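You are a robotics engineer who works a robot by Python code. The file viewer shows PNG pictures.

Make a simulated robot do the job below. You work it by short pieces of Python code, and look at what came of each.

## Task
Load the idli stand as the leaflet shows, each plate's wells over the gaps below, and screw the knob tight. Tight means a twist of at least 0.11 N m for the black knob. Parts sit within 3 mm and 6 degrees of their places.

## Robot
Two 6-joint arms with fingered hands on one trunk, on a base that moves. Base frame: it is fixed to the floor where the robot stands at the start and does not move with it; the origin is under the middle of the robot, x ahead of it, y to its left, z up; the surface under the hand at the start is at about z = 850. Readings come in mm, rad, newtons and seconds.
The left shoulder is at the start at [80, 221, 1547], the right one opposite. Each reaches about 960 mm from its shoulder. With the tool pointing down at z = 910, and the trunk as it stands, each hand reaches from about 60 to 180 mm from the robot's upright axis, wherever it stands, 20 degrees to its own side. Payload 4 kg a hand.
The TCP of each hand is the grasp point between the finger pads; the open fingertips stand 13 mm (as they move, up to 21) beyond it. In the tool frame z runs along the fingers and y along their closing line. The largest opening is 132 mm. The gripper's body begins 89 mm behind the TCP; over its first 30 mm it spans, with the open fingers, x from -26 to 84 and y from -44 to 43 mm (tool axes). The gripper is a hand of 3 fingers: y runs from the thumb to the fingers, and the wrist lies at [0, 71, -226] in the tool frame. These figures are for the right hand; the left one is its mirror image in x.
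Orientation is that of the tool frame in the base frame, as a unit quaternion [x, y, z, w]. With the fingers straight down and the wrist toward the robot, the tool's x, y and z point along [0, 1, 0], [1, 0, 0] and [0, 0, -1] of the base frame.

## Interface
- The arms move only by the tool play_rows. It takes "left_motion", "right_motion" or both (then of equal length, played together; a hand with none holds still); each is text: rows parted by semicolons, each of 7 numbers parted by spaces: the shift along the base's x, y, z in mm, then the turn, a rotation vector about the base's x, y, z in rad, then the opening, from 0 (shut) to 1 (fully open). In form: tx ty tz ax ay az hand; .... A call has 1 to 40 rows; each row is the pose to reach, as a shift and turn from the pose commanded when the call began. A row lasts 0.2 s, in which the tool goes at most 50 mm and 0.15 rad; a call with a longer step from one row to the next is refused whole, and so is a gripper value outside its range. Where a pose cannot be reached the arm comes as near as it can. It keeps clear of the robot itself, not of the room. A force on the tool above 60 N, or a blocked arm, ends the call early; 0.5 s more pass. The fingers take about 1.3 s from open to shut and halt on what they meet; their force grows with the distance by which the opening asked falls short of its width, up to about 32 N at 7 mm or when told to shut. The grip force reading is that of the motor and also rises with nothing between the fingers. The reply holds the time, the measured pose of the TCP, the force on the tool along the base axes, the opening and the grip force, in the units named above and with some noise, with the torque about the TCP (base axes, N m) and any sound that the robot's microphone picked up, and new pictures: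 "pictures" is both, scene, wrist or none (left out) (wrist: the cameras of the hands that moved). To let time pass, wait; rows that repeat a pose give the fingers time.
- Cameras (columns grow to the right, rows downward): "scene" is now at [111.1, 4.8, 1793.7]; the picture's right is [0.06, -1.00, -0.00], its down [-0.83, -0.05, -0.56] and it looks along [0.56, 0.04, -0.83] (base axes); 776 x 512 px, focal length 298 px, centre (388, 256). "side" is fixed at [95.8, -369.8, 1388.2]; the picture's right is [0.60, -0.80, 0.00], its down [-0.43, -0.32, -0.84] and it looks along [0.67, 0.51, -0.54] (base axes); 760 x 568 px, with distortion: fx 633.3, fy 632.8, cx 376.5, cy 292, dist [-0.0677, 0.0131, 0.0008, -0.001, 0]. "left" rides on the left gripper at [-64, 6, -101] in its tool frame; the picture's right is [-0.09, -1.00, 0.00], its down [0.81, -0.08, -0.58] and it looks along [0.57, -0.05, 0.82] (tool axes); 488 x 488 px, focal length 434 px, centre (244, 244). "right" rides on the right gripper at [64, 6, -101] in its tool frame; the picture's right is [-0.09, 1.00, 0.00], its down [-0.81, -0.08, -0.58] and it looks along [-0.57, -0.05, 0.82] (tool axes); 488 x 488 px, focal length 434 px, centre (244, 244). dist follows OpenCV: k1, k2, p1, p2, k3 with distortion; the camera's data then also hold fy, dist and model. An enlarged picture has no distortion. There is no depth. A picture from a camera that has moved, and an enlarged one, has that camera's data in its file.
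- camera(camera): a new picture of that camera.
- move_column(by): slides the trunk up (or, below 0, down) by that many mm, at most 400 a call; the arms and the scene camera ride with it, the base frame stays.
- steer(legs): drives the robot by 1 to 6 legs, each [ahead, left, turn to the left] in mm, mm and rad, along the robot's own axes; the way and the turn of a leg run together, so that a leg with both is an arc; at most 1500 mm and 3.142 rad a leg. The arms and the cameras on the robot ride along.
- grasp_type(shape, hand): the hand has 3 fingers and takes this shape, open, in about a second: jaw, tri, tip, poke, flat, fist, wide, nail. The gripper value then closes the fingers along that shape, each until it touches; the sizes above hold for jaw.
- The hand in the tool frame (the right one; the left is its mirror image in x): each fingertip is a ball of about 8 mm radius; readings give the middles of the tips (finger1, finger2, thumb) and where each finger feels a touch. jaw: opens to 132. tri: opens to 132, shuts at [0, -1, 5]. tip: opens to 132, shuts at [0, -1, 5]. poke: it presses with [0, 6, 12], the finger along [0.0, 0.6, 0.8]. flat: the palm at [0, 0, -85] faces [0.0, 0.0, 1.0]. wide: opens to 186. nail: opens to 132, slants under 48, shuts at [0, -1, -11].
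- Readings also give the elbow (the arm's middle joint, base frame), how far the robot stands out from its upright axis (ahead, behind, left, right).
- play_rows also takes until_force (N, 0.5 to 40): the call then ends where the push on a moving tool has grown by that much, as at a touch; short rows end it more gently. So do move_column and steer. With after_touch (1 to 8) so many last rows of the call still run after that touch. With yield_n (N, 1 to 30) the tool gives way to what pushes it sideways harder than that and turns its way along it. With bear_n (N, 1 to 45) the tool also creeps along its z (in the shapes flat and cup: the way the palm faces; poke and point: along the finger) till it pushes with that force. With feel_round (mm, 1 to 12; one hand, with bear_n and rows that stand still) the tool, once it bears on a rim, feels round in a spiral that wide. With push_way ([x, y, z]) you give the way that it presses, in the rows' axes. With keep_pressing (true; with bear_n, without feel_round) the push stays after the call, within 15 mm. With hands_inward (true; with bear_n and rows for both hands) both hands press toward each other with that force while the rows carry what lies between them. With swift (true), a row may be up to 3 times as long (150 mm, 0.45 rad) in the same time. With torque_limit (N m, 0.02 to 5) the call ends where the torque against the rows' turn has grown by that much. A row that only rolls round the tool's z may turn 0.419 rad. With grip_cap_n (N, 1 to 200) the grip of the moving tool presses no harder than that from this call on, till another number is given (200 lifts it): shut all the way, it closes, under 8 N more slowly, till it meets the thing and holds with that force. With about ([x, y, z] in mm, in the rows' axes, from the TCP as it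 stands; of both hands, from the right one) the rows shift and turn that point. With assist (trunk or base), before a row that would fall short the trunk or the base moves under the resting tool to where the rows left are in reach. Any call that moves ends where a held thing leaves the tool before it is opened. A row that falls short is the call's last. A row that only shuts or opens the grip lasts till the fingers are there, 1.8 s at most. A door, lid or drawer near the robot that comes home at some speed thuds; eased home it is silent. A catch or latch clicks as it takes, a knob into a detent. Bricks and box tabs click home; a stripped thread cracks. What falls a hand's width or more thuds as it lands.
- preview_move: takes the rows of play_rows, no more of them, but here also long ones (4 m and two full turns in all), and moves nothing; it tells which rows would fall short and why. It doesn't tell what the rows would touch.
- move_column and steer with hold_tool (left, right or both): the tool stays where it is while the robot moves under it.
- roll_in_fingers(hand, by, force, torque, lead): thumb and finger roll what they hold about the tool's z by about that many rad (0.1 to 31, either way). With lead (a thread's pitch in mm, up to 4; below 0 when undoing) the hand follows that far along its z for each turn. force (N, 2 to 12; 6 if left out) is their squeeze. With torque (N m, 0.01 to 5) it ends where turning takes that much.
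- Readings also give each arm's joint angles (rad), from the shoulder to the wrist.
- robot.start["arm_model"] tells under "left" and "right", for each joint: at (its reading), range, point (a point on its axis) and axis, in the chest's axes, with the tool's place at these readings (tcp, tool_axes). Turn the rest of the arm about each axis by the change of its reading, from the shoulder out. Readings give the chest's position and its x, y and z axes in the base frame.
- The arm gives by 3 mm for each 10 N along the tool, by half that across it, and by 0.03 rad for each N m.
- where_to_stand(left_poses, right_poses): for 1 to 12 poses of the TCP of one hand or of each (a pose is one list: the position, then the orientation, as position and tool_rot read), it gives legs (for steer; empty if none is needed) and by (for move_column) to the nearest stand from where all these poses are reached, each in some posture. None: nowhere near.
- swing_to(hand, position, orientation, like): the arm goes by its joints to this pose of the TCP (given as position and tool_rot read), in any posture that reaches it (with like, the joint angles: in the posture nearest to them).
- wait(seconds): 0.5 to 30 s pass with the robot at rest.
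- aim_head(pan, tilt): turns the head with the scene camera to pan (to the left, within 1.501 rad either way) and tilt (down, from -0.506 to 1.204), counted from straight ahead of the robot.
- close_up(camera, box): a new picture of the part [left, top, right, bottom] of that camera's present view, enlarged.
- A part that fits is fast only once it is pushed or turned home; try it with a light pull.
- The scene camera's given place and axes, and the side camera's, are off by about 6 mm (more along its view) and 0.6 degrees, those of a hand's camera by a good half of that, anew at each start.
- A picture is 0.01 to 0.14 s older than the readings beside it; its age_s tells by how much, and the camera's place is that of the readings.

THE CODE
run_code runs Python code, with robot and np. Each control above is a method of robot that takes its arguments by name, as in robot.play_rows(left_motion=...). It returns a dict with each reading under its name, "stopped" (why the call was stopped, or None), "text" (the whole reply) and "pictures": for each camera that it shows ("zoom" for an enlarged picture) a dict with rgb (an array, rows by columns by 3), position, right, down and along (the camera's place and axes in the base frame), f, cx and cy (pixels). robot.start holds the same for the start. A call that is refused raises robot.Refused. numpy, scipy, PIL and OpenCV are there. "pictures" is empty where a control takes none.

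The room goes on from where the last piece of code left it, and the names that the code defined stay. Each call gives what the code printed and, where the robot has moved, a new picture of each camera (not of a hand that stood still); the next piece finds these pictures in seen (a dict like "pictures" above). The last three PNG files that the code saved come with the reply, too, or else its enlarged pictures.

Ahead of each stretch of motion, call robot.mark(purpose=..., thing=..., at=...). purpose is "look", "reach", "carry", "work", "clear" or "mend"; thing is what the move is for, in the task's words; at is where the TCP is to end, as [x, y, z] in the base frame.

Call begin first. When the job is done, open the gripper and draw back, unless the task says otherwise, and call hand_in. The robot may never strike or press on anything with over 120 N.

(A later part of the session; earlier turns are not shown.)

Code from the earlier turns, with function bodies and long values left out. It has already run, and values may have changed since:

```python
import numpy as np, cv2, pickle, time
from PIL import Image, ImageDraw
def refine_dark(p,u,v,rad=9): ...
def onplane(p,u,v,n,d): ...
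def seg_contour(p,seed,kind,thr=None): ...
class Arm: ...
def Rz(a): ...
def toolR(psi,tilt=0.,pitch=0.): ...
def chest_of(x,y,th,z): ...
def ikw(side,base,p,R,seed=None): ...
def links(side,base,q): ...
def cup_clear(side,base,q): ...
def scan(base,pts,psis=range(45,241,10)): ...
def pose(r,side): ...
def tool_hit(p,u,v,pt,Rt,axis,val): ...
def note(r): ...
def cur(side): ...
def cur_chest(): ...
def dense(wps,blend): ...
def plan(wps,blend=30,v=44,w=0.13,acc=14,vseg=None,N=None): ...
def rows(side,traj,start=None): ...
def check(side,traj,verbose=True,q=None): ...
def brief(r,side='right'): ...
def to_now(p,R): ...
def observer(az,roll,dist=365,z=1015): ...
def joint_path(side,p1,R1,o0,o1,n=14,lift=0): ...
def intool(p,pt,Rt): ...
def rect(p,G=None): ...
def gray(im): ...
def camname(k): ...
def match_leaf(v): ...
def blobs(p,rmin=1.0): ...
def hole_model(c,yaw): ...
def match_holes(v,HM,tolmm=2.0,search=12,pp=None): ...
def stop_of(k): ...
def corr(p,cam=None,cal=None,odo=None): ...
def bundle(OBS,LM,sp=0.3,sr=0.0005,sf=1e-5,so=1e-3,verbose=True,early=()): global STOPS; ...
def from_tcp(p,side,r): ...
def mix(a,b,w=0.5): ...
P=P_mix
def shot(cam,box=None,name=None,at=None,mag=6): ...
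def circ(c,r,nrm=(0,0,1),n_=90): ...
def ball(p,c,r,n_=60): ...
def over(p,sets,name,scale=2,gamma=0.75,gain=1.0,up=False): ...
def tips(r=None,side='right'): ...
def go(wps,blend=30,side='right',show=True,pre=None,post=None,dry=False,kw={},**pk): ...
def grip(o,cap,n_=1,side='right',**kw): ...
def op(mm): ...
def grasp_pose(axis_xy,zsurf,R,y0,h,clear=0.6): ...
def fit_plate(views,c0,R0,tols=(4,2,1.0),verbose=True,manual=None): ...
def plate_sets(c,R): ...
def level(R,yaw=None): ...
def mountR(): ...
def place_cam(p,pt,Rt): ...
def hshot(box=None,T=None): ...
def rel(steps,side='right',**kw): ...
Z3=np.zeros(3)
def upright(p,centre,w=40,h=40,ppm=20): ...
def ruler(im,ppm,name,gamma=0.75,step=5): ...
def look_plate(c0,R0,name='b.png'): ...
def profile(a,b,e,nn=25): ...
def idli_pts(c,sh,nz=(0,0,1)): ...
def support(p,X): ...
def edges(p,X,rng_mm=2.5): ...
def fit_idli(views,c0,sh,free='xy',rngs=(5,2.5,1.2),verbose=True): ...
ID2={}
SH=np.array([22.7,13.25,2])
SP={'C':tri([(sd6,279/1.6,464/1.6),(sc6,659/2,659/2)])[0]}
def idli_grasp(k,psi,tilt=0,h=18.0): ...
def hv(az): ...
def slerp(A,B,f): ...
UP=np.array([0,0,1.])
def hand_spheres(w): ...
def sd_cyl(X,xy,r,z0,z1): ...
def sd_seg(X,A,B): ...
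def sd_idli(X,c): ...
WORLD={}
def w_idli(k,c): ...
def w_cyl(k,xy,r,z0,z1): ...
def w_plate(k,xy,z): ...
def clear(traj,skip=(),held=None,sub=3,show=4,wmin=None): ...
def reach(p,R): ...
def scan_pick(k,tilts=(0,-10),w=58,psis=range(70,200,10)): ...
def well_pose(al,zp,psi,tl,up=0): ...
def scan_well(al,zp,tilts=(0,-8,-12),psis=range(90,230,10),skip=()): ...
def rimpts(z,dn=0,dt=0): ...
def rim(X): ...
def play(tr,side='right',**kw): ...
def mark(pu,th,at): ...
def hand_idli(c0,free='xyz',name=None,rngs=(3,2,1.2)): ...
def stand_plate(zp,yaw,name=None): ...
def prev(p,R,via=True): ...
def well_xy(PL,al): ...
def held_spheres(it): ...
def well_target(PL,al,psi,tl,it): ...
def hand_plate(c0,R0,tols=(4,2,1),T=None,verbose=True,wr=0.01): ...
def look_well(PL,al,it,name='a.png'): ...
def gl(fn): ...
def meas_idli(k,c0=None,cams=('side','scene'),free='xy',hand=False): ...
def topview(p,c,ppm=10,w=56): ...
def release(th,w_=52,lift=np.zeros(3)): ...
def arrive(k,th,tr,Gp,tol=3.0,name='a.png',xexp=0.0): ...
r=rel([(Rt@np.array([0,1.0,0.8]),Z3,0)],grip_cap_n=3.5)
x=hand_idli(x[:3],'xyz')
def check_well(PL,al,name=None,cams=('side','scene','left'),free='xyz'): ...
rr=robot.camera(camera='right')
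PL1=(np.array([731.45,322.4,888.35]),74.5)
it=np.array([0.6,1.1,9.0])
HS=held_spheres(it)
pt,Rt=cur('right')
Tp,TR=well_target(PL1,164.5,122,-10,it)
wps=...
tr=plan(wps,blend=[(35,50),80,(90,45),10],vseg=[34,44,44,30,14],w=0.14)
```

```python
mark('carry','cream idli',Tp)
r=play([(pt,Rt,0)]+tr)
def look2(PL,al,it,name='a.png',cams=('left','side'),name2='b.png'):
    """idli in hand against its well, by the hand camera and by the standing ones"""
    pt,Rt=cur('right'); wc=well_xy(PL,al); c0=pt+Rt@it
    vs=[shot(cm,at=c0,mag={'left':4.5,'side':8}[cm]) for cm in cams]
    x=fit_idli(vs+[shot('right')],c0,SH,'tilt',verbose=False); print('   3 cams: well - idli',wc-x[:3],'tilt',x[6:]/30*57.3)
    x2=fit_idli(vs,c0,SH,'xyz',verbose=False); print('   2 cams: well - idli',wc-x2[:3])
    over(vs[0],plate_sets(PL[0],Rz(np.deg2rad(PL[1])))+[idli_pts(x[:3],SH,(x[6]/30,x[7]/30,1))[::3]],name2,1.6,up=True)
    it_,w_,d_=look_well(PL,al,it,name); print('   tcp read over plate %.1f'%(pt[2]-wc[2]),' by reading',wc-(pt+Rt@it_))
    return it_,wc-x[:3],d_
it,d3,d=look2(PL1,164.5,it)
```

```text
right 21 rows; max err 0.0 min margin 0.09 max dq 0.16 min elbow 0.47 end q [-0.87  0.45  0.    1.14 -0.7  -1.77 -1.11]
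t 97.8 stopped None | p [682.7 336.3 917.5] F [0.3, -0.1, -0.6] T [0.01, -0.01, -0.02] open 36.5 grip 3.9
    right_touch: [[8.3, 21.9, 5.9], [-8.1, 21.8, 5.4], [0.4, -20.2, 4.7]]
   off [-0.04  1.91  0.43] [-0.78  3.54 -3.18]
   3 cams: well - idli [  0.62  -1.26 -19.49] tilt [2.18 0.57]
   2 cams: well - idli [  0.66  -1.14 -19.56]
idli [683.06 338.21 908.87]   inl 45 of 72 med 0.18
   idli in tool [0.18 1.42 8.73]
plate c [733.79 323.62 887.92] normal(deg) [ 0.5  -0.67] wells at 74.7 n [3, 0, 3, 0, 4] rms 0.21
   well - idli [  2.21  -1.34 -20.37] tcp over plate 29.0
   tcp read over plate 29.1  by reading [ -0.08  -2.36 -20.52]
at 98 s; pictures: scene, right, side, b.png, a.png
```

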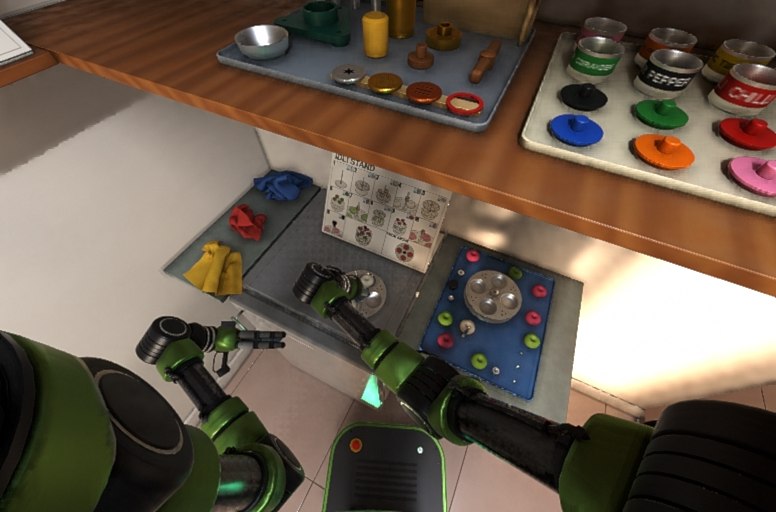

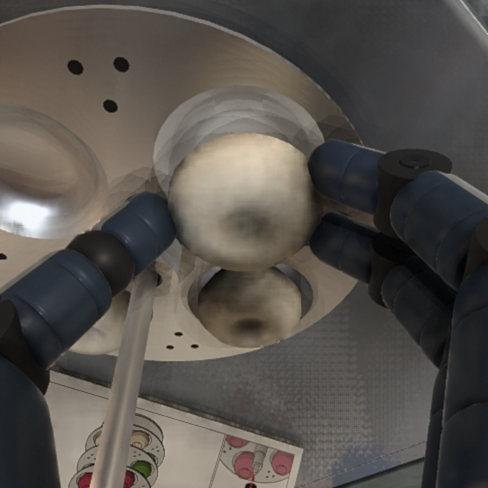

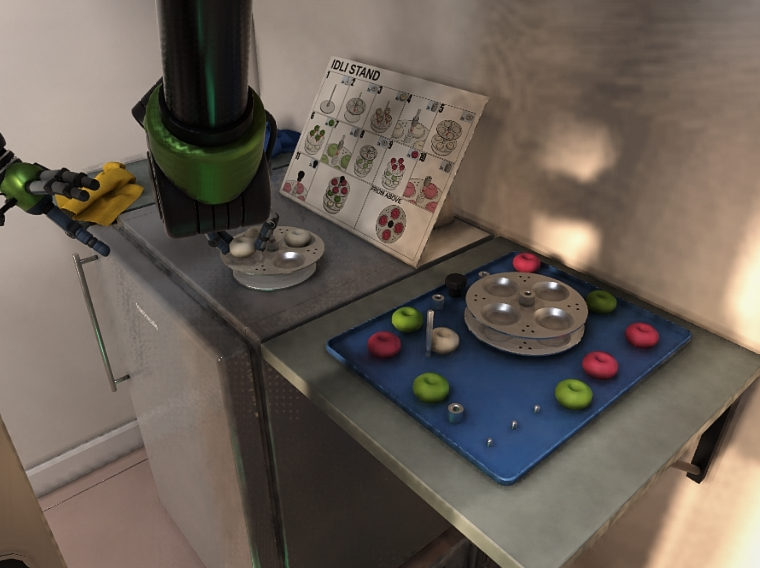

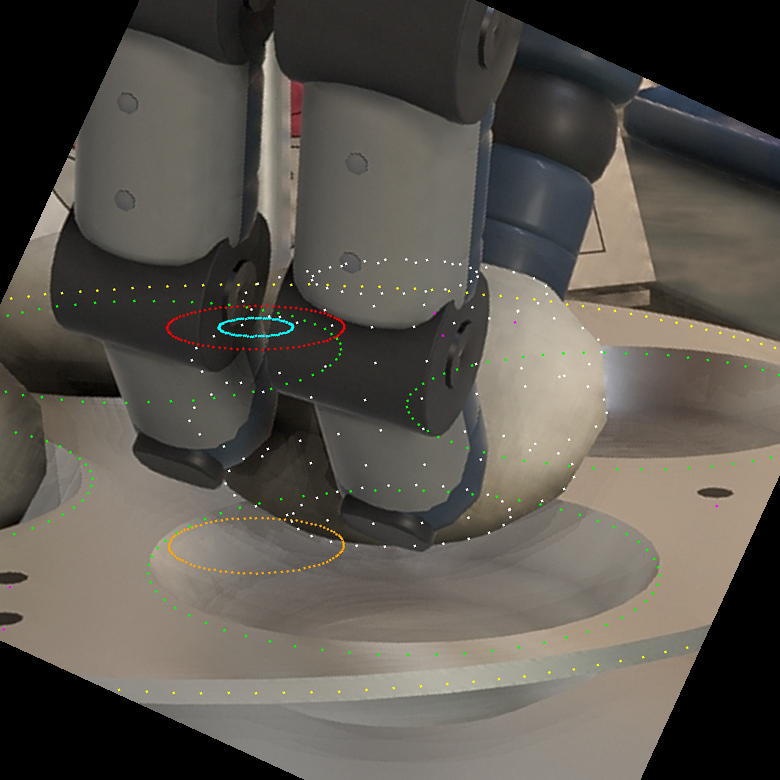

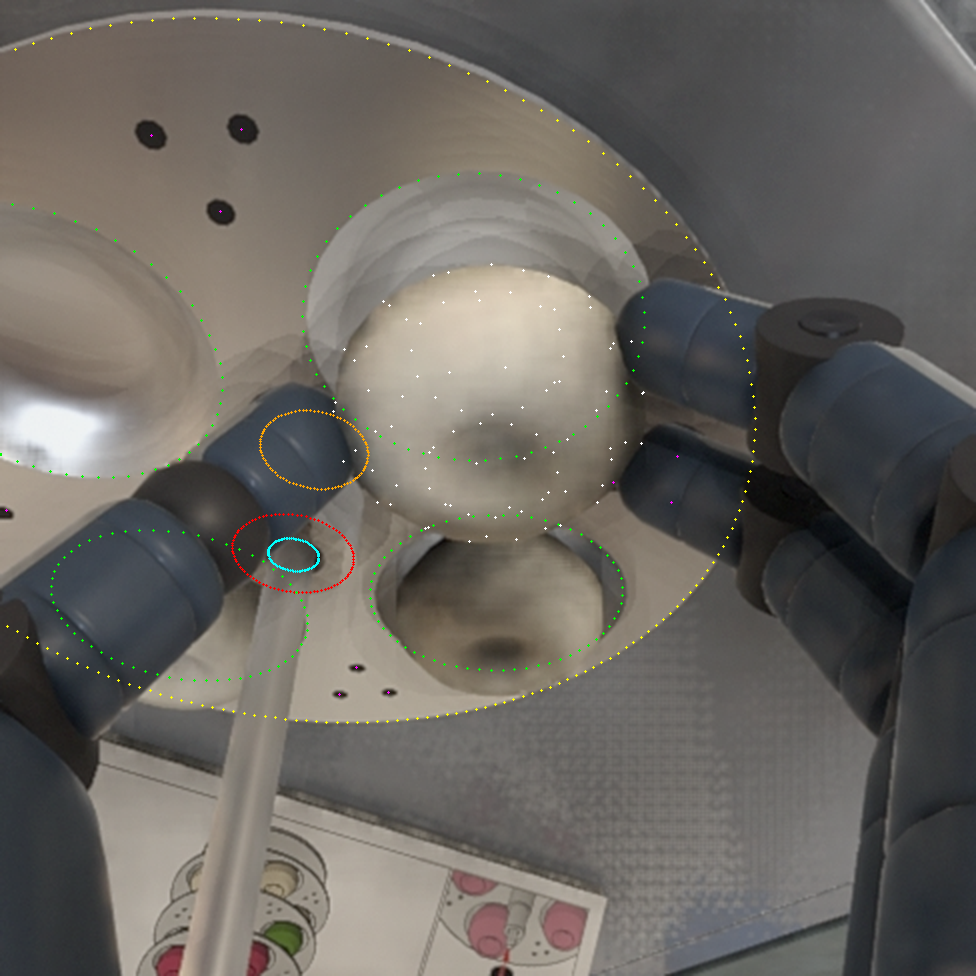

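```python
def lower(th,sh):
    pt,Rt=cur('right'); sh=np.array(sh,float); mark('carry',th,pt+sh)
    return rel([(sh*[0.8,0.8,0.45],Z3,0),(sh*[1,1,0.85],Z3,0),(sh,Z3,0)],until_force=2.5)
r=lower('cream idli',[1.1,-1.3,-11.0])
it,d3,d=look2(PL1,164.5,it)
```

```text
t 99.0 stopped None | p [683.7 332.8 906.3] F [0.1, 0.0, -0.1] T [-0.01, -0.01, 0.0] open 36.5 grip 3.3
    right_touch: [[8.3, 22.4, 6.0], [-7.3, 21.5, 5.1], [-0.3, -20.1, 5.4]]
   3 cams: well - idli [-1.1   1.67 -8.54] tilt [0.47 1.12]
   2 cams: well - idli [-0.97  1.93 -8.44]
idli [684.17 334.78 897.26]   inl 47 of 72 med 0.12
   idli in tool [0.12 1.42 9.15]
plate c [732.74 323.16 888.  ] normal(deg) [ 0.72 -0.66] wells at 74.7 n [3, 0, 3, 1, 4] rms 0.13
   well - idli [ 0.07  1.67 -8.5 ] tcp over plate 17.5
   tcp read over plate 17.9  by reading [-1.19  1.06 -8.91]
at 99 s; pictures: scene, right, side, b.png, a.png
```

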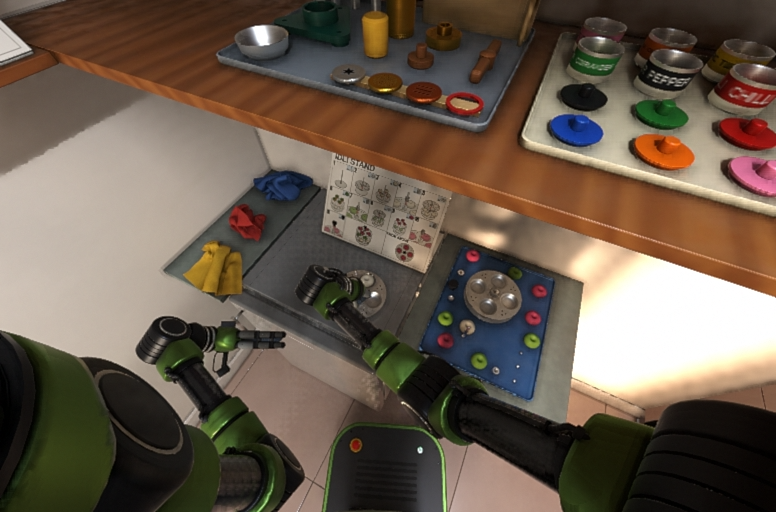

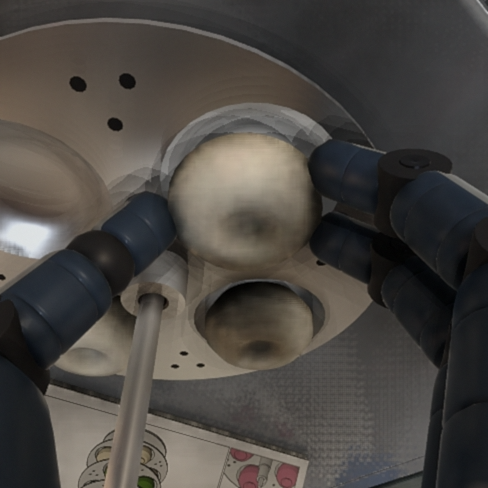

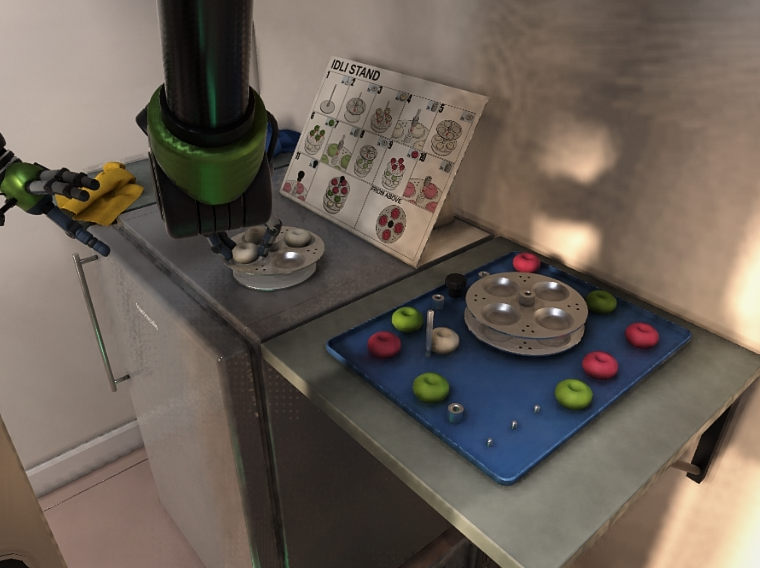

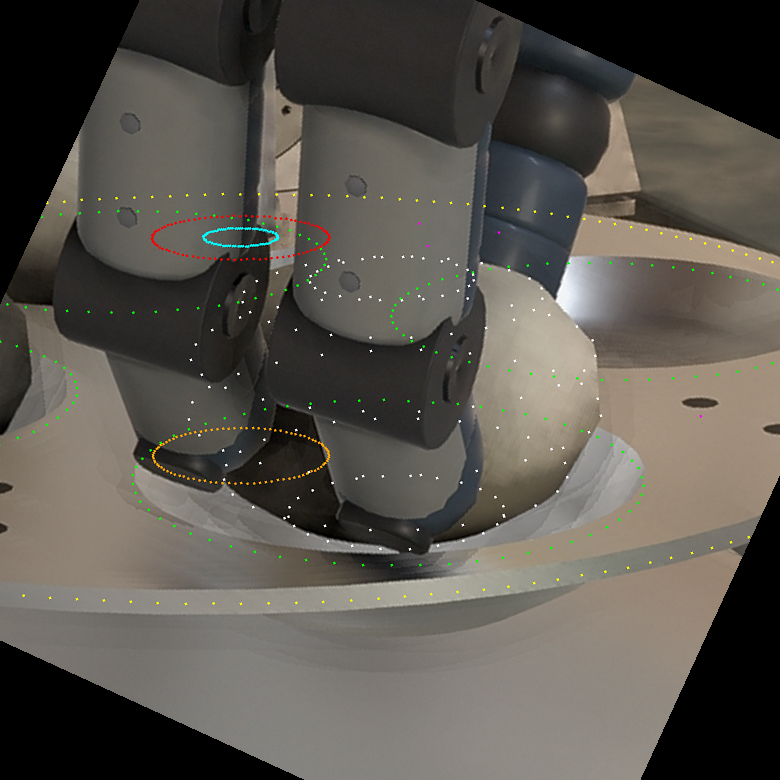

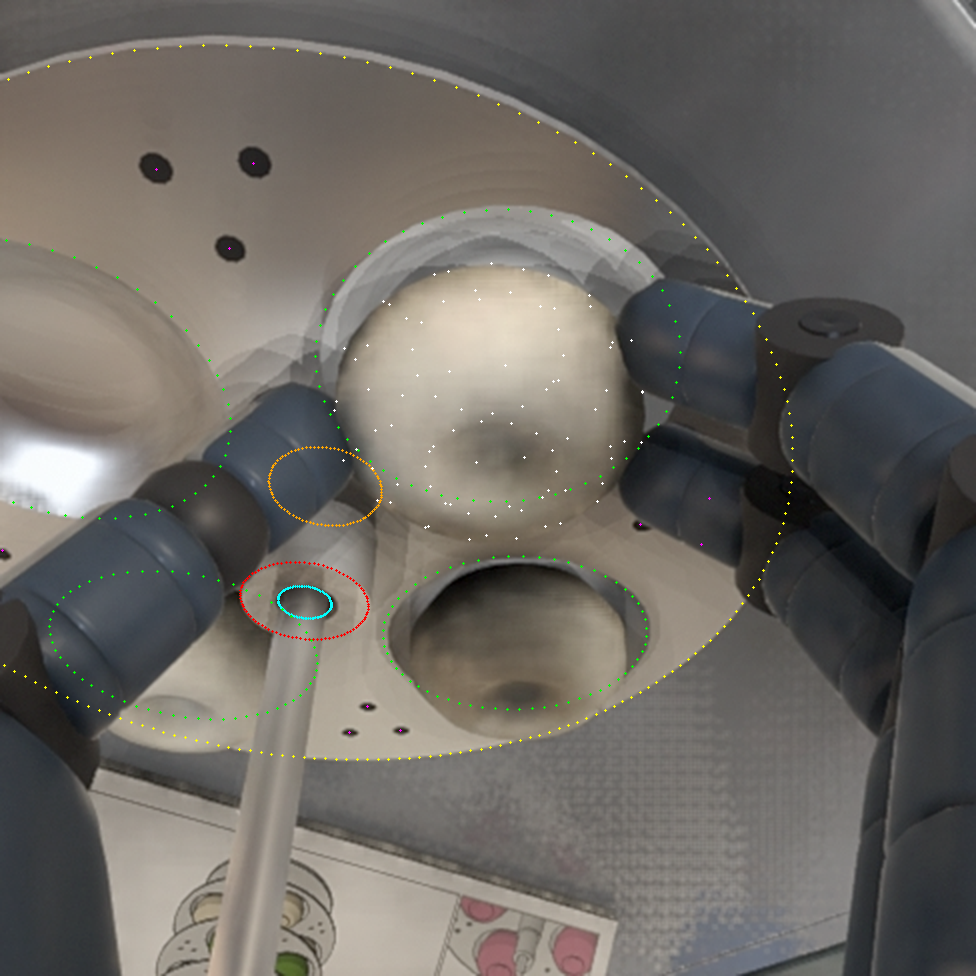

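```python
w_idli('I1c',np.r_[well_xy(PL1,164.5)[:2],891.0])
x,vs=meas_idli('C1',cams=('side',)); 
pt,Rt=cur('right')
for ps in (112,115,117):
    p,R=idli_grasp('C1',ps,-6,19.3); print(ps); clear([(p+UP*80,R,op(55)),(p,R,op(55))],skip=('floor',),sub=10,show=5)
Gp,GR=idli_grasp('C1',115,-6,19.3)
p0=pt+np.array([-0.3,1.0,0])
wps=[(p0,Rt,op(52)),(p0+UP*48,Rt,op(52)),(np.r_[p0[:2],975]+hv(250)*80,slerp(Rt,GR,0.2),op(53)),(Gp+UP*108+hv(0)*6,GR,op(55)),(Gp+UP*32,GR,op(55)),(Gp,GR,op(55))]
tr=plan(wps,blend=[(20,30),(40,60),(70,40),12],vseg=[30,44,44,32,16])
for p,R,o in tr: print(p,p-Gp)
clear(tr,skip=('floor','P1'),show=6); clear(tr[:-3],skip=('floor','P1'),show=6); o=check('right',tr)
```

```text
idli [708.13 -24.37 866.15]   inl 55 of 72 med 0.12
   C1 [708.13 -24.37 866.15] moved [-0.47  0.03  0.  ]
112
   clear: G1-f2tip 4.0 @1.0; C1-f1tip 6.0 @1.0; stackA-th 7.0 @1.0; tall-f1tip 9.3 @0.8; R1-f1tip 10.2 @1.0
115
   clear: stackA-th 5.0 @1.0; G1-f2tip 5.0 @1.0; C1-f1tip 6.0 @1.0; tall-f1tip 7.9 @0.4; R1-f1tip 9.9 @1.0
117
   clear: stackA-th 3.7 @1.0; G1-f2tip 5.8 @1.0; C1-f1tip 6.0 @1.0; tall-f1tip 7.1 @0.3; R1-f1 9.9 @1.0
[683.4  333.8  915.19] [-25.28 359.54  38.32]
[683.37 333.71 936.53] [-25.32 359.45  59.66]
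[679.81 323.94 953.83] [-28.87 349.68  76.95]
[669.75 296.31 964.62] [-38.93 322.05  87.75]
[662.42 255.26 972.72] [-46.26 281.    95.84]
[665.89 211.94 976.52] [-42.79 237.68  99.65]
[674.5  169.12 978.11] [-34.19 194.86 101.23]
[683.32 126.34 979.59] [-25.36 152.08 102.72]
[692.14  83.56 981.08] [-16.54 109.3  104.2 ]
[700.96  40.78 982.55] [ -7.72  66.52 105.68]
[708.3    3.47 979.28] [ -0.39  29.21 102.41]
[711.93 -19.48 966.16] [ 3.25  6.27 89.28]
[711.44 -25.74 943.82] [ 2.76  0.   66.95]
[709.42 -25.74 917.98] [ 0.73  0.   41.1 ]
[708.72 -25.74 901.66] [ 0.04  0.   24.78]
[708.68 -25.74 885.77] [0.   0.   8.89]
[708.68 -25.74 876.87] [0. 0. 0.]
   clear: stackA-th 5.0 @16.0; G1-f2tip 5.0 @16.0; C1-f1tip 6.0 @16.0; tall-f1tip 7.9 @14.0; I1c-f1tip 8.9 @0.0; R1-f1tip 9.9 @16.0
   clear: tall-f1tip 8.0 @13.0; I1c-f1tip 8.9 @0.0; stackA-thnail 14.5 @13.0; P1hub-thtip 14.9 @0.0; rod-thtip 20.6 @0.0; G1-f2nail 30.5 @13.0
right 17 rows; max err 0.0 min margin 0.05 max dq 0.16 min elbow 1.14 end q [-0.18 -0.1   0.    1.74 -0.69 -1.49 -1.62]
at 99 s; pictures: 546_zoom.png
```

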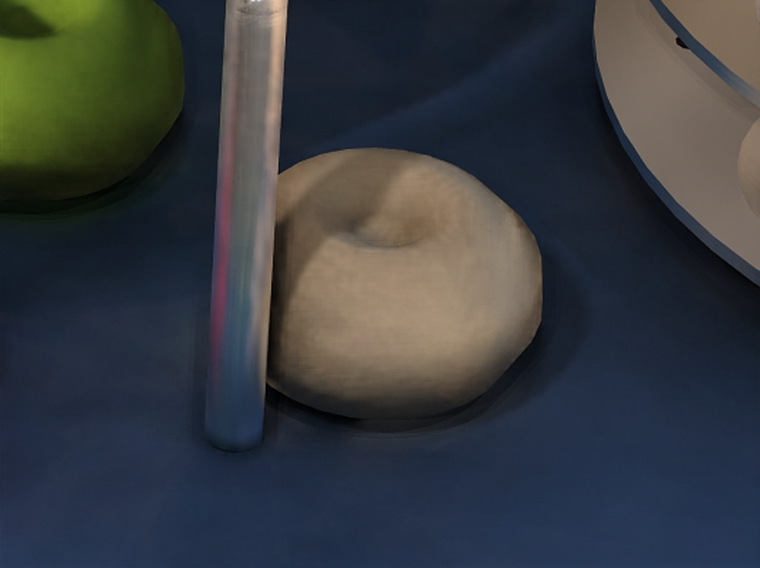

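```python
ID2['C1']=np.array([708.3,-24.4,866.15]); w_idli('C1',ID2['C1'])
Gp,GR=idli_grasp('C1',113.5,-6,19.3)
mark('clear','cream idli',p0)
s_=np.array([-0.3,1.0,0]); r=rel([(s_,Z3,0),(s_,Z3,op(52))])
pt,Rt=cur('right')
wps=[(pt,Rt,op(52)),(pt+UP*48,Rt,op(52)),(np.r_[p0[:2],972]+hv(250)*80,slerp(Rt,GR,0.1),op(53)),(Gp+UP*108+hv(0)*6,GR,op(55)),(Gp+UP*32,GR,op(55)),(Gp,GR,op(55))]
tr=plan(wps,blend=[(20,30),(40,60),(70,40),12],vseg=[30,44,44,30,15])
clear(tr,skip=('floor','P1'),show=4)
x,itc=arrive('C1','cream idli',tr,Gp)
x_=check_well(PL1,164.5,'b.png',free='tilt')
```

```text
t 100.3 stopped None | p [683.8 334.8 906.6] F [0.0, 1.0, 0.7] T [-0.02, -0.04, 0.0] open 51.4 grip 0.0
   clear: G1-f2tip 4.6 @17.0; C1-f1tip 6.0 @17.0; stackA-th 6.3 @17.0; tall-f1tip 8.6 @16.0
right 18 rows; max err 0.0 min margin 0.06 max dq 0.16 min elbow 1.13 end q [-0.18 -0.1   0.    1.74 -0.69 -1.51 -1.6 ]
t 104.7 stopped None | p [708.8 -26.6 878.1] F [0.2, -0.4, 0.1] T [-0.03, -0.01, 0.0] open 53.5 grip 0.1
   off [ 0.45 -0.86  1.23] [ 6.77 -0.11  1.45]
idli [709.13 -23.35 866.15]   inl 40 of 72 med 0.19
   idli in tool [-0.31  2.77 12.07]
  well 164: off [1.53 0.33 3.31] tilt [-0.42 -0.73]
at 105 s; pictures: scene, right, side, a.png, b.png
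```

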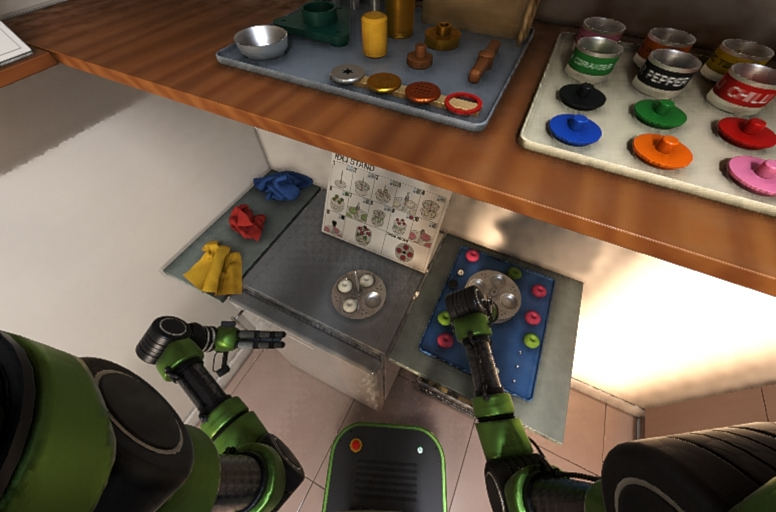

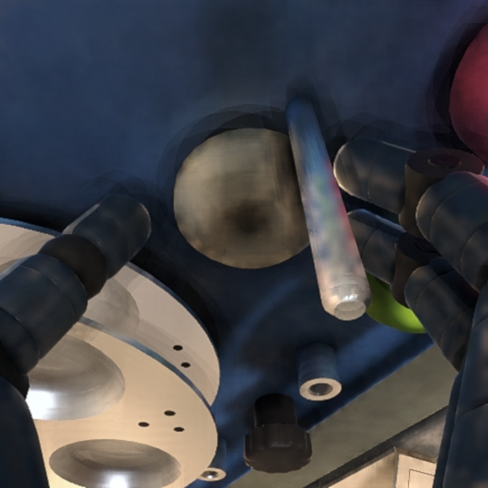

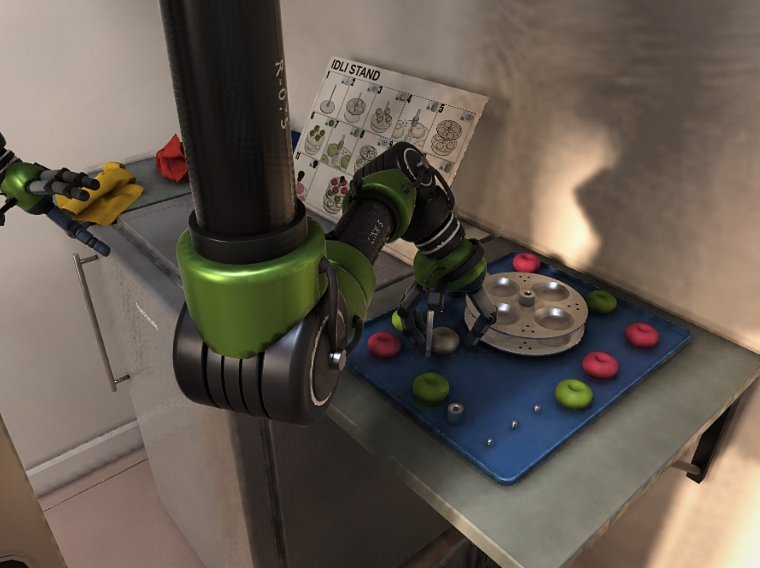

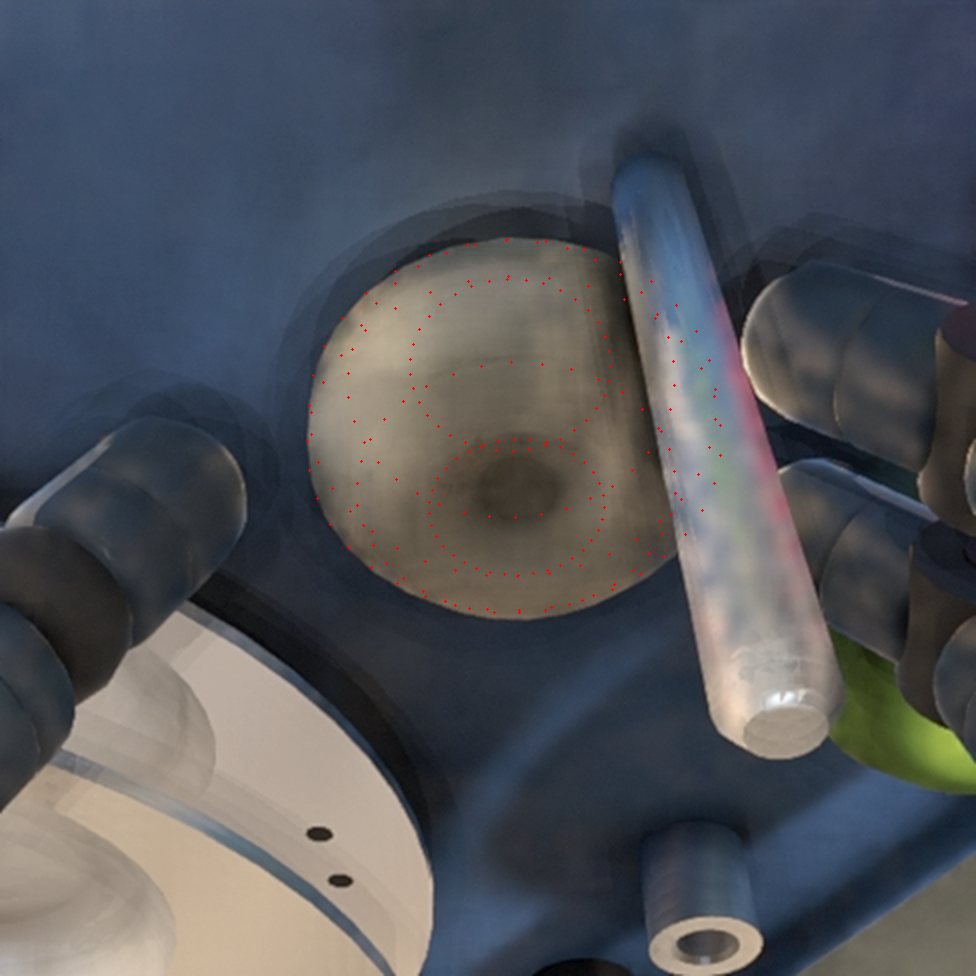

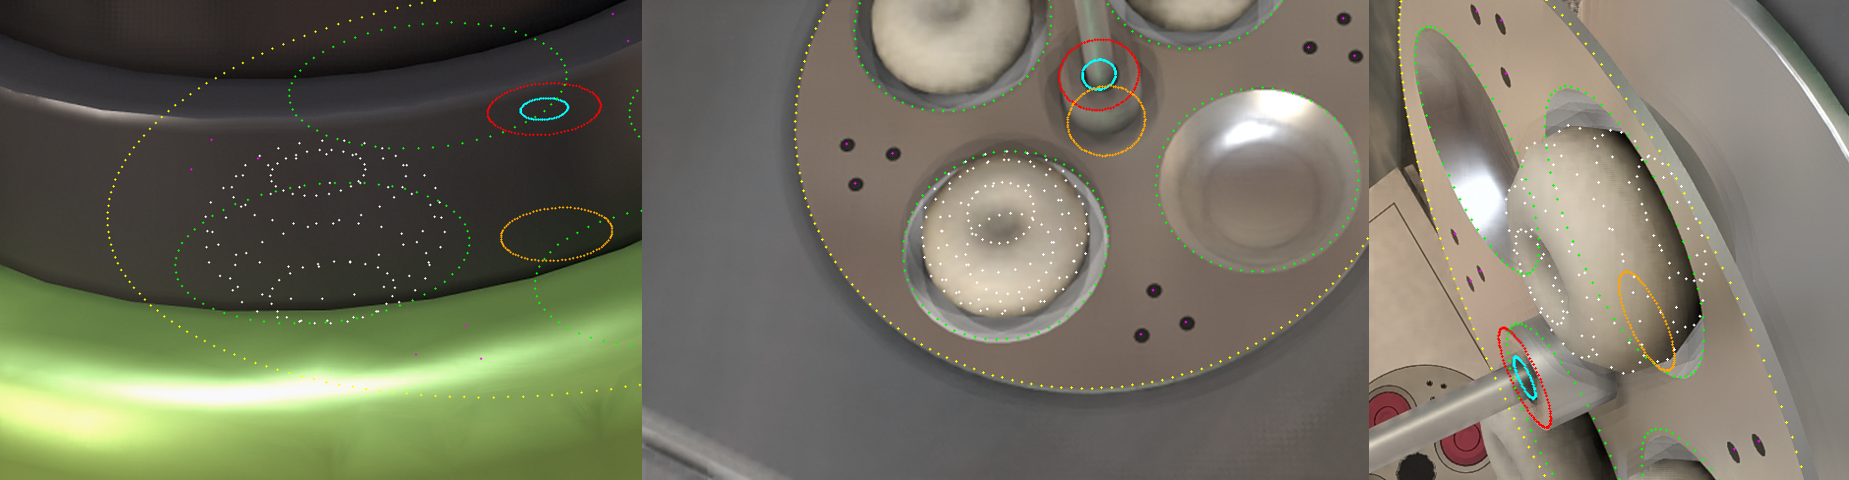

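```python
P['h_knob1']=hshot([200,328,360,488])
pt,Rt=cur('right'); s_=Rt@np.array([-0.4,1.1,0.7])
r=rel([(s_,Z3,0),(s_,Z3,0)],grip_cap_n=3.5)
x=hand_idli(x[:3],'xyz',name='a.png'); pt,Rt=cur('right'); it=Rt.T@(x[:3]-pt)
WORLD.pop('C1',None); HS=held_spheres(it)
scan_well(254.5,888.35,tilts=(-6,),psis=range(120,200,10),skip=('P1',))
```

```text
t 106.5 stopped None | p [707.8 -25.8 876.1] F [0.8, -0.1, 1.3] T [-0.01, 0.0, -0.01] open 36.4 grip 3.6
    right_touch: [[9.9, 21.7, 6.2], [-8.7, 19.3, 5.8], [1.1, -20.8, 4.8]]
idli [707.5  -24.3  867.29]   inl 43 of 72 med 0.11
   idli in tool [0.62 1.44 8.8 ]
254.5 -6 120:5(P1hub-f2tip) 130:7(I1c-f2tip) 140:7(I1c-f2tip) 150:8(I1c-f2nail) 160:11(I1c-f2nail) 170:14(rod-box) 180:13(rod-box) 190:10(I1a-thtip)
at 106 s; pictures: scene, right, side, a.png
```

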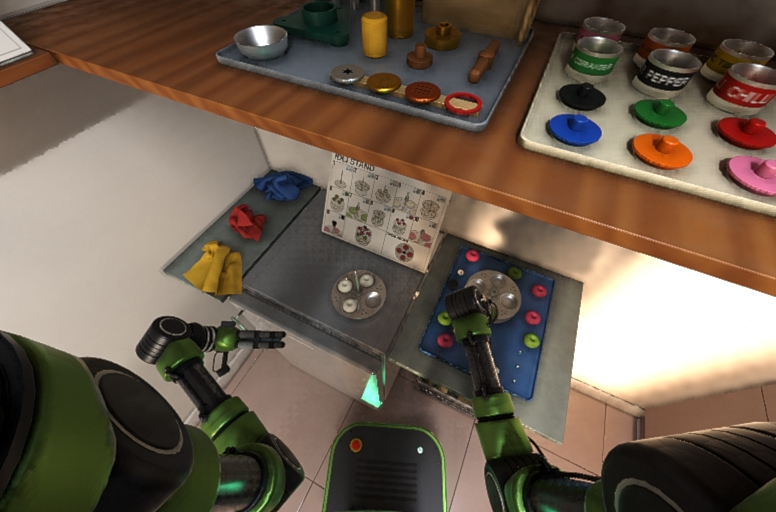

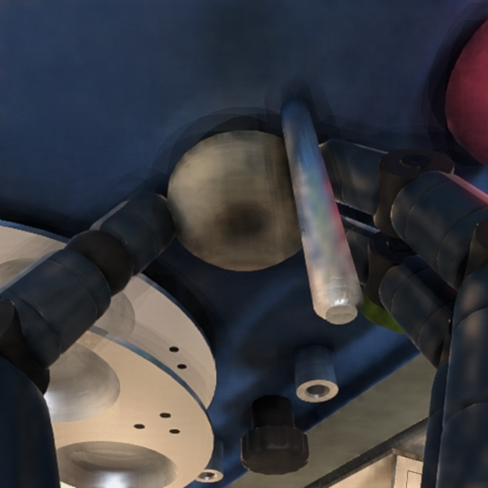

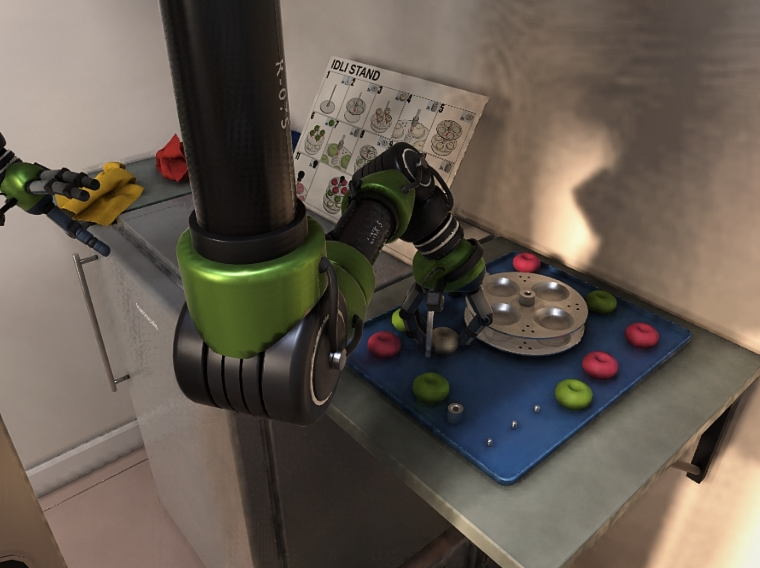

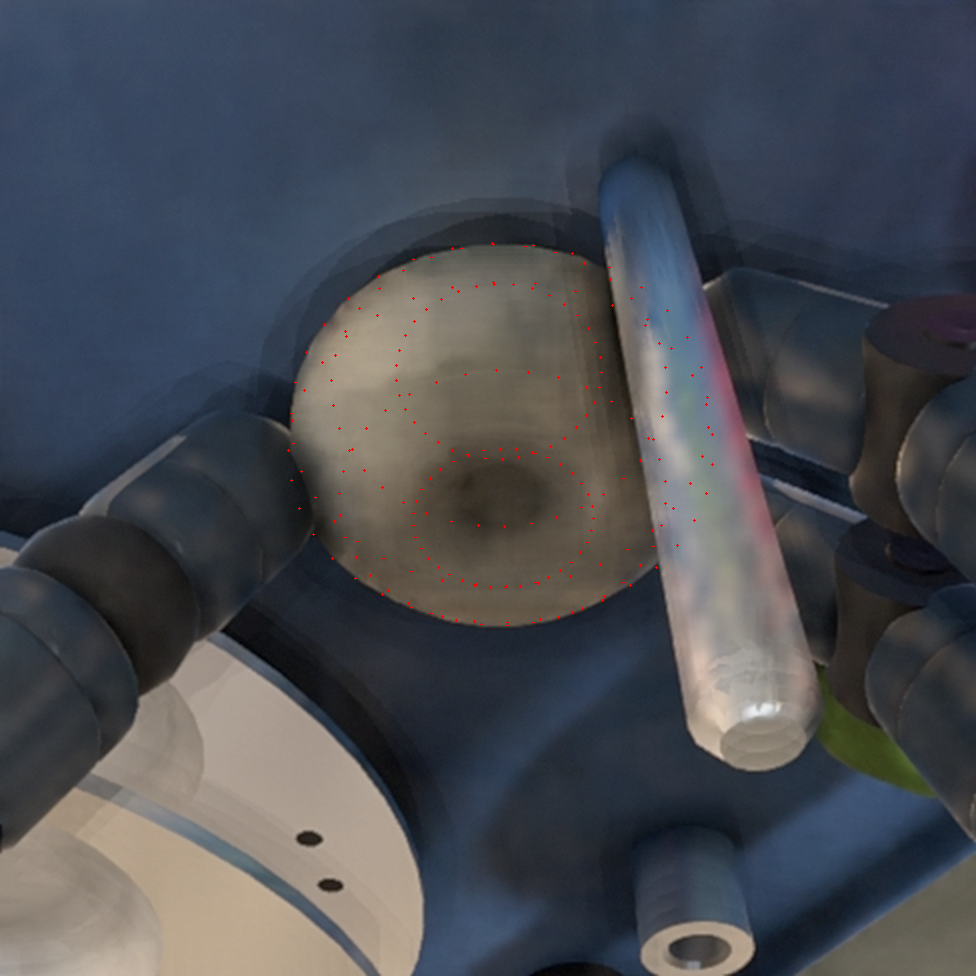

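```python
pt,Rt=cur('right')
Tp,TR=well_target(PL1,254.5,166,-6,it); print(Tp)
wps=[(pt,Rt,0),(pt+UP*14+hv(10)*4,Rt,0),(pt+UP*62+hv(20)*20,Rt,0),(np.r_[Tp[:2],962]+hv(265)*90,toolR(158,-6),0),(Tp+UP*27,TR,0),(Tp+UP*11,TR,0)]
tr=plan(wps,blend=[6,(25,60),(90,45),10],vseg=[16,34,44,30,14],w=0.14)
clear(tr[3:],skip=('floor','P1'),held=HS,show=5); clear(tr[:4],skip=('floor',),held=HS)
mark('carry','cream idli',Tp)
r=play(tr)
it,d3,d=look2(PL1,254.5,it)
```

```text
[719.33 273.29 905.15]
   clear: rod-box 14.3 @11.0; tall-held 14.8 @0.0; P1hub-held 15.2 @11.0; I1c-held 27.1 @11.0; I1a-held 27.9 @11.0
   clear: tall-f1tip -2.8 @0.0; stackA-th 15.4 @0.0; G1-f2 19.2 @0.0; stackB-held 24.5 @0.0
right 15 rows; max err 0.0 min margin 0.38 max dq 0.09 min elbow 1.44 end q [-0.69  0.25  0.    1.44 -0.59 -1.3  -1.96]
t 110.7 stopped None | p [719.  273.1 914.7] F [0.1, -0.7, -0.2] T [0.02, -0.01, 0.03] open 36.5 grip 3.6
    right_touch: [[10.4, 21.3, 6.3], [-9.4, 20.3, 5.8], [1.0, -20.3, 5.4]]
   off [-0.33 -0.19 -1.45] [ 0.24 -4.13 -2.81]
   3 cams: well - idli [ -1.89   0.36 -16.67] tilt [-0.72  1.14]
   2 cams: well - idli [ -0.46  -0.91 -17.08]
idli [718.06 274.37 904.51]   inl 50 of 72 med 0.11
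   idli in tool [ 0.08  1.26 10.23]
plate c [730.69 322.88 888.3 ] normal(deg) [-0.   -0.28] wells at 74.6 n [2, 1, 3, 3, 5] rms 0.09
   well - idli [ -0.7    0.01 -16.45] tcp over plate 26.6
   tcp read over plate 26.4  by reading [ -0.05  -0.44 -16.16]
at 111 s; pictures: scene, right, side, b.png, a.png
```

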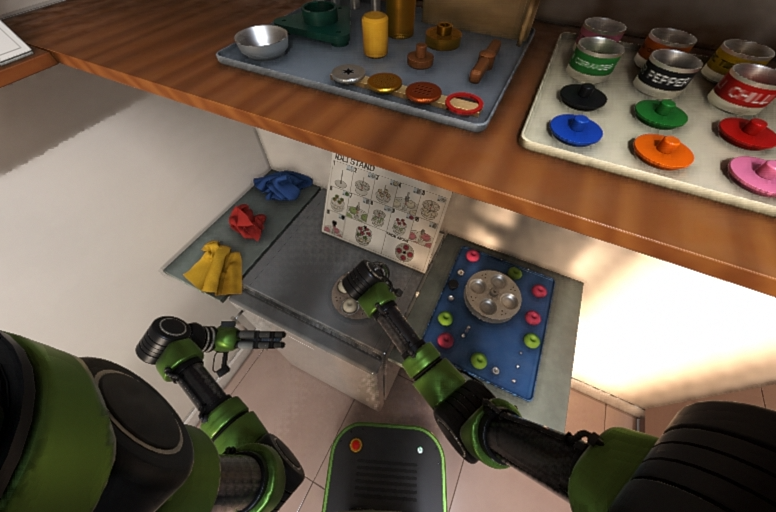

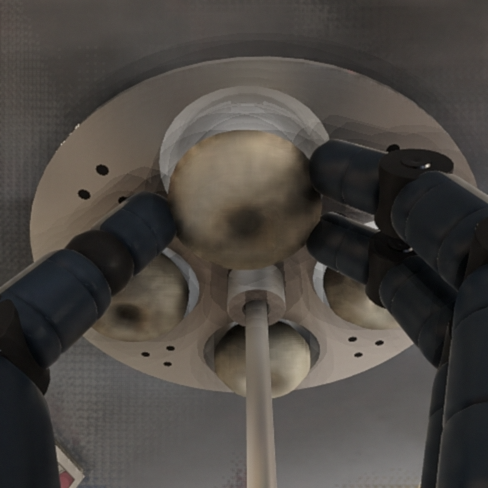

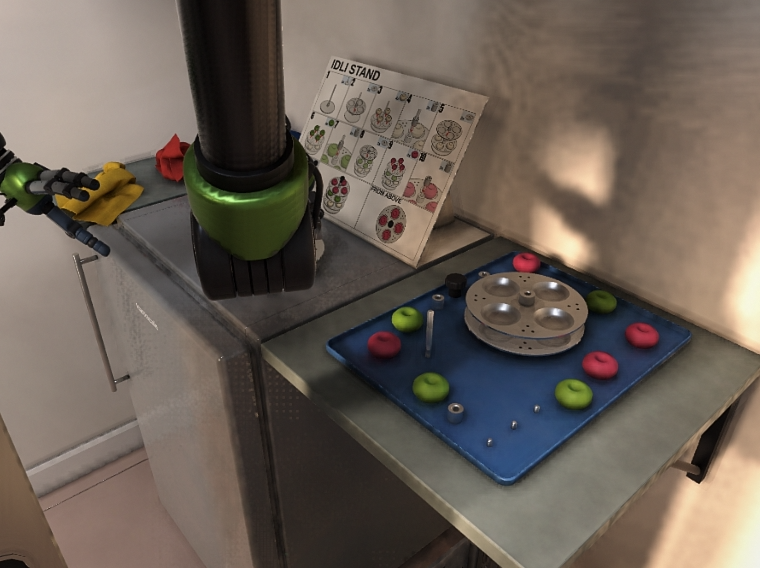

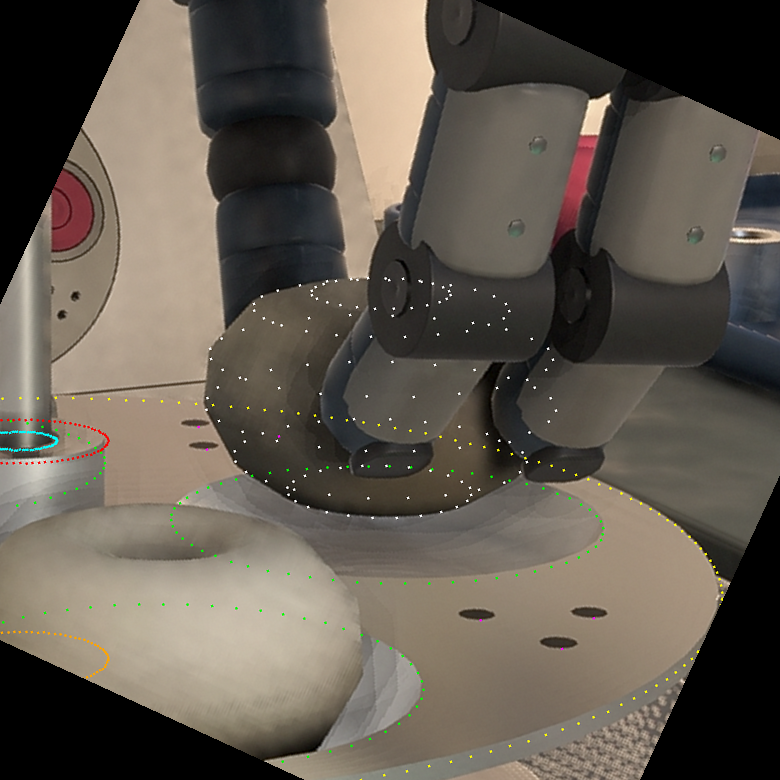

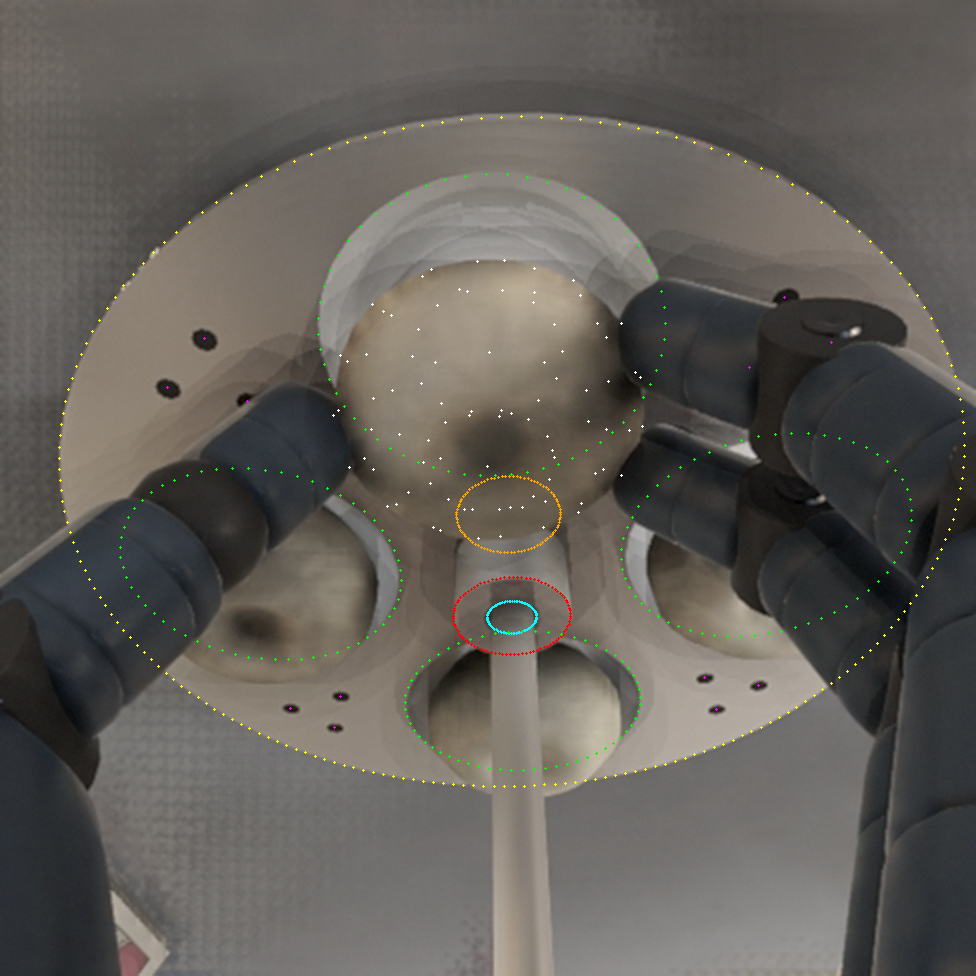

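```python
r=lower('cream idli',[-0.3,0,-9.2])
it,w,d=look_well(PL1,254.5,it,'a.png')
from scipy import ndimage as ndi, optimize as opt
def flat(p,c,w=30,ppm=15):
    gx,gy=np.meshgrid((np.arange(int(w*ppm))+.5)/ppm-w/2,(np.arange(int(w*ppm))+.5)/ppm-w/2)
    G=np.stack([c[0]+gx,c[1]-gy,np.full_like(gx,c[2])],-1); return rect(p,G)
def ringfit(p,c,radii=(9,5.5),w=30,ppm=15,rng=3.0,arc=None):
    im=flat(p,c,w,ppm); g=cv2.GaussianBlur(im.astype(np.float32),(0,0),2.0)
    gx=cv2.Sobel(g,cv2.CV_32F,1,0); gy=cv2.Sobel(g,cv2.CV_32F,0,1)
    an=np.linspace(0,2*np.pi,120,endpoint=False); H=w*ppm/2-0.5
    def sc(o):
        s=0
        for rr in radii:
            u=H+(o[0]+rr*np.cos(an))*ppm; v=H-(o[1]+rr*np.sin(an))*ppm
            e=sum((ndi.map_coordinates(gx[...,k],[v,u],order=1)*np.cos(an)-ndi.map_coordinates(gy[...,k],[v,u],order=1)*np.sin(an))**2 for k in range(3))
            s+=np.mean(e**0.25)
        return -s
    g0=min(((a,b) for a in np.arange(-rng,rng+.01,0.3) for b in np.arange(-rng,rng+.01,0.3)),key=sc)
    o=opt.minimize(sc,g0,method='Nelder-Mead',options=dict(xatol=0.01,initial_simplex=np.array(g0)+[[0,0],[.2,0],[0,.2]])).x
    I=Image.fromarray(np.clip(255*(im/255.)**0.75,0,255).astype(np.uint8)); d_=ImageDraw.Draw(I)
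    for rr in radii:
        for a in an[::3]: u=H+(o[0]+rr*np.cos(a))*ppm; v=H-(o[1]+rr*np.sin(a))*ppm; d_.ellipse([u-1,v-1,u+1,v+1],fill='red')
    return np.array([c[0]+o[0],c[1]+o[1],c[2]]),np.asarray(I)
print(SP)
rowsI=[]
for k in 'ABC':
    c=np.r_[np.array(SP[k])[:2],871.0]; ims=[]
    vs=[shot('side',at=c,mag=14),shot('scene',at=c,mag=20)]
    for v_ in vs:
        cc,im=ringfit(v_,c); ims.append(im); print(k,cc)
    rowsI.append(np.vstack(ims))
Image.fromarray(np.hstack(rowsI)).save('b.png')
print('hand C',ringfit(P['h_spC'],np.r_[597.1,-111.7,871])[0],ringfit(P['h_spC2'],np.r_[597.1,-111.7,871])[0],'B',ringfit(P['h_knob1'],np.r_[793.2,36,871])[0])
```

```text
t 111.7 stopped None | p [719.8 274.1 906.9] F [0.3, -0.9, 0.1] T [0.03, 0.01, 0.0] open 36.5 grip 3.3
    right_touch: [[10.0, 20.6, 6.3], [-8.8, 19.8, 6.6], [0.6, -21.3, 4.6]]
idli [718.85 275.26 896.9 ]   inl 42 of 72 med 0.14
   idli in tool [ 0.17  1.24 10.04]
plate c [731.48 323.69 889.39] normal(deg) [ 0.04 -0.01] wells at 74.5 n [2, 0, 3, 3, 5] rms 0.01
   well - idli [-0.78 -0.05 -7.52] tcp over plate 17.5
{'C': array([ 597.13, -111.66,  871.49]), 'A': array([895.58,  14.01, 871.  ]), 'B': array([793.24,  35.97, 871.  ])}
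A [895.    13.38 871.  ]
A [894.88  13.22 871.  ]
B [791.74  35.83 871.  ]
B [791.84  35.59 871.  ]
C [ 597.46 -111.36  871.  ]
C [ 597.27 -111.64  871.  ]
hand C [ 597.91 -111.1   871.  ] [ 597.09 -111.35  871.  ] B [794.29  38.4  871.  ]
at 112 s; pictures: scene, right, side, a.png, b.png
```

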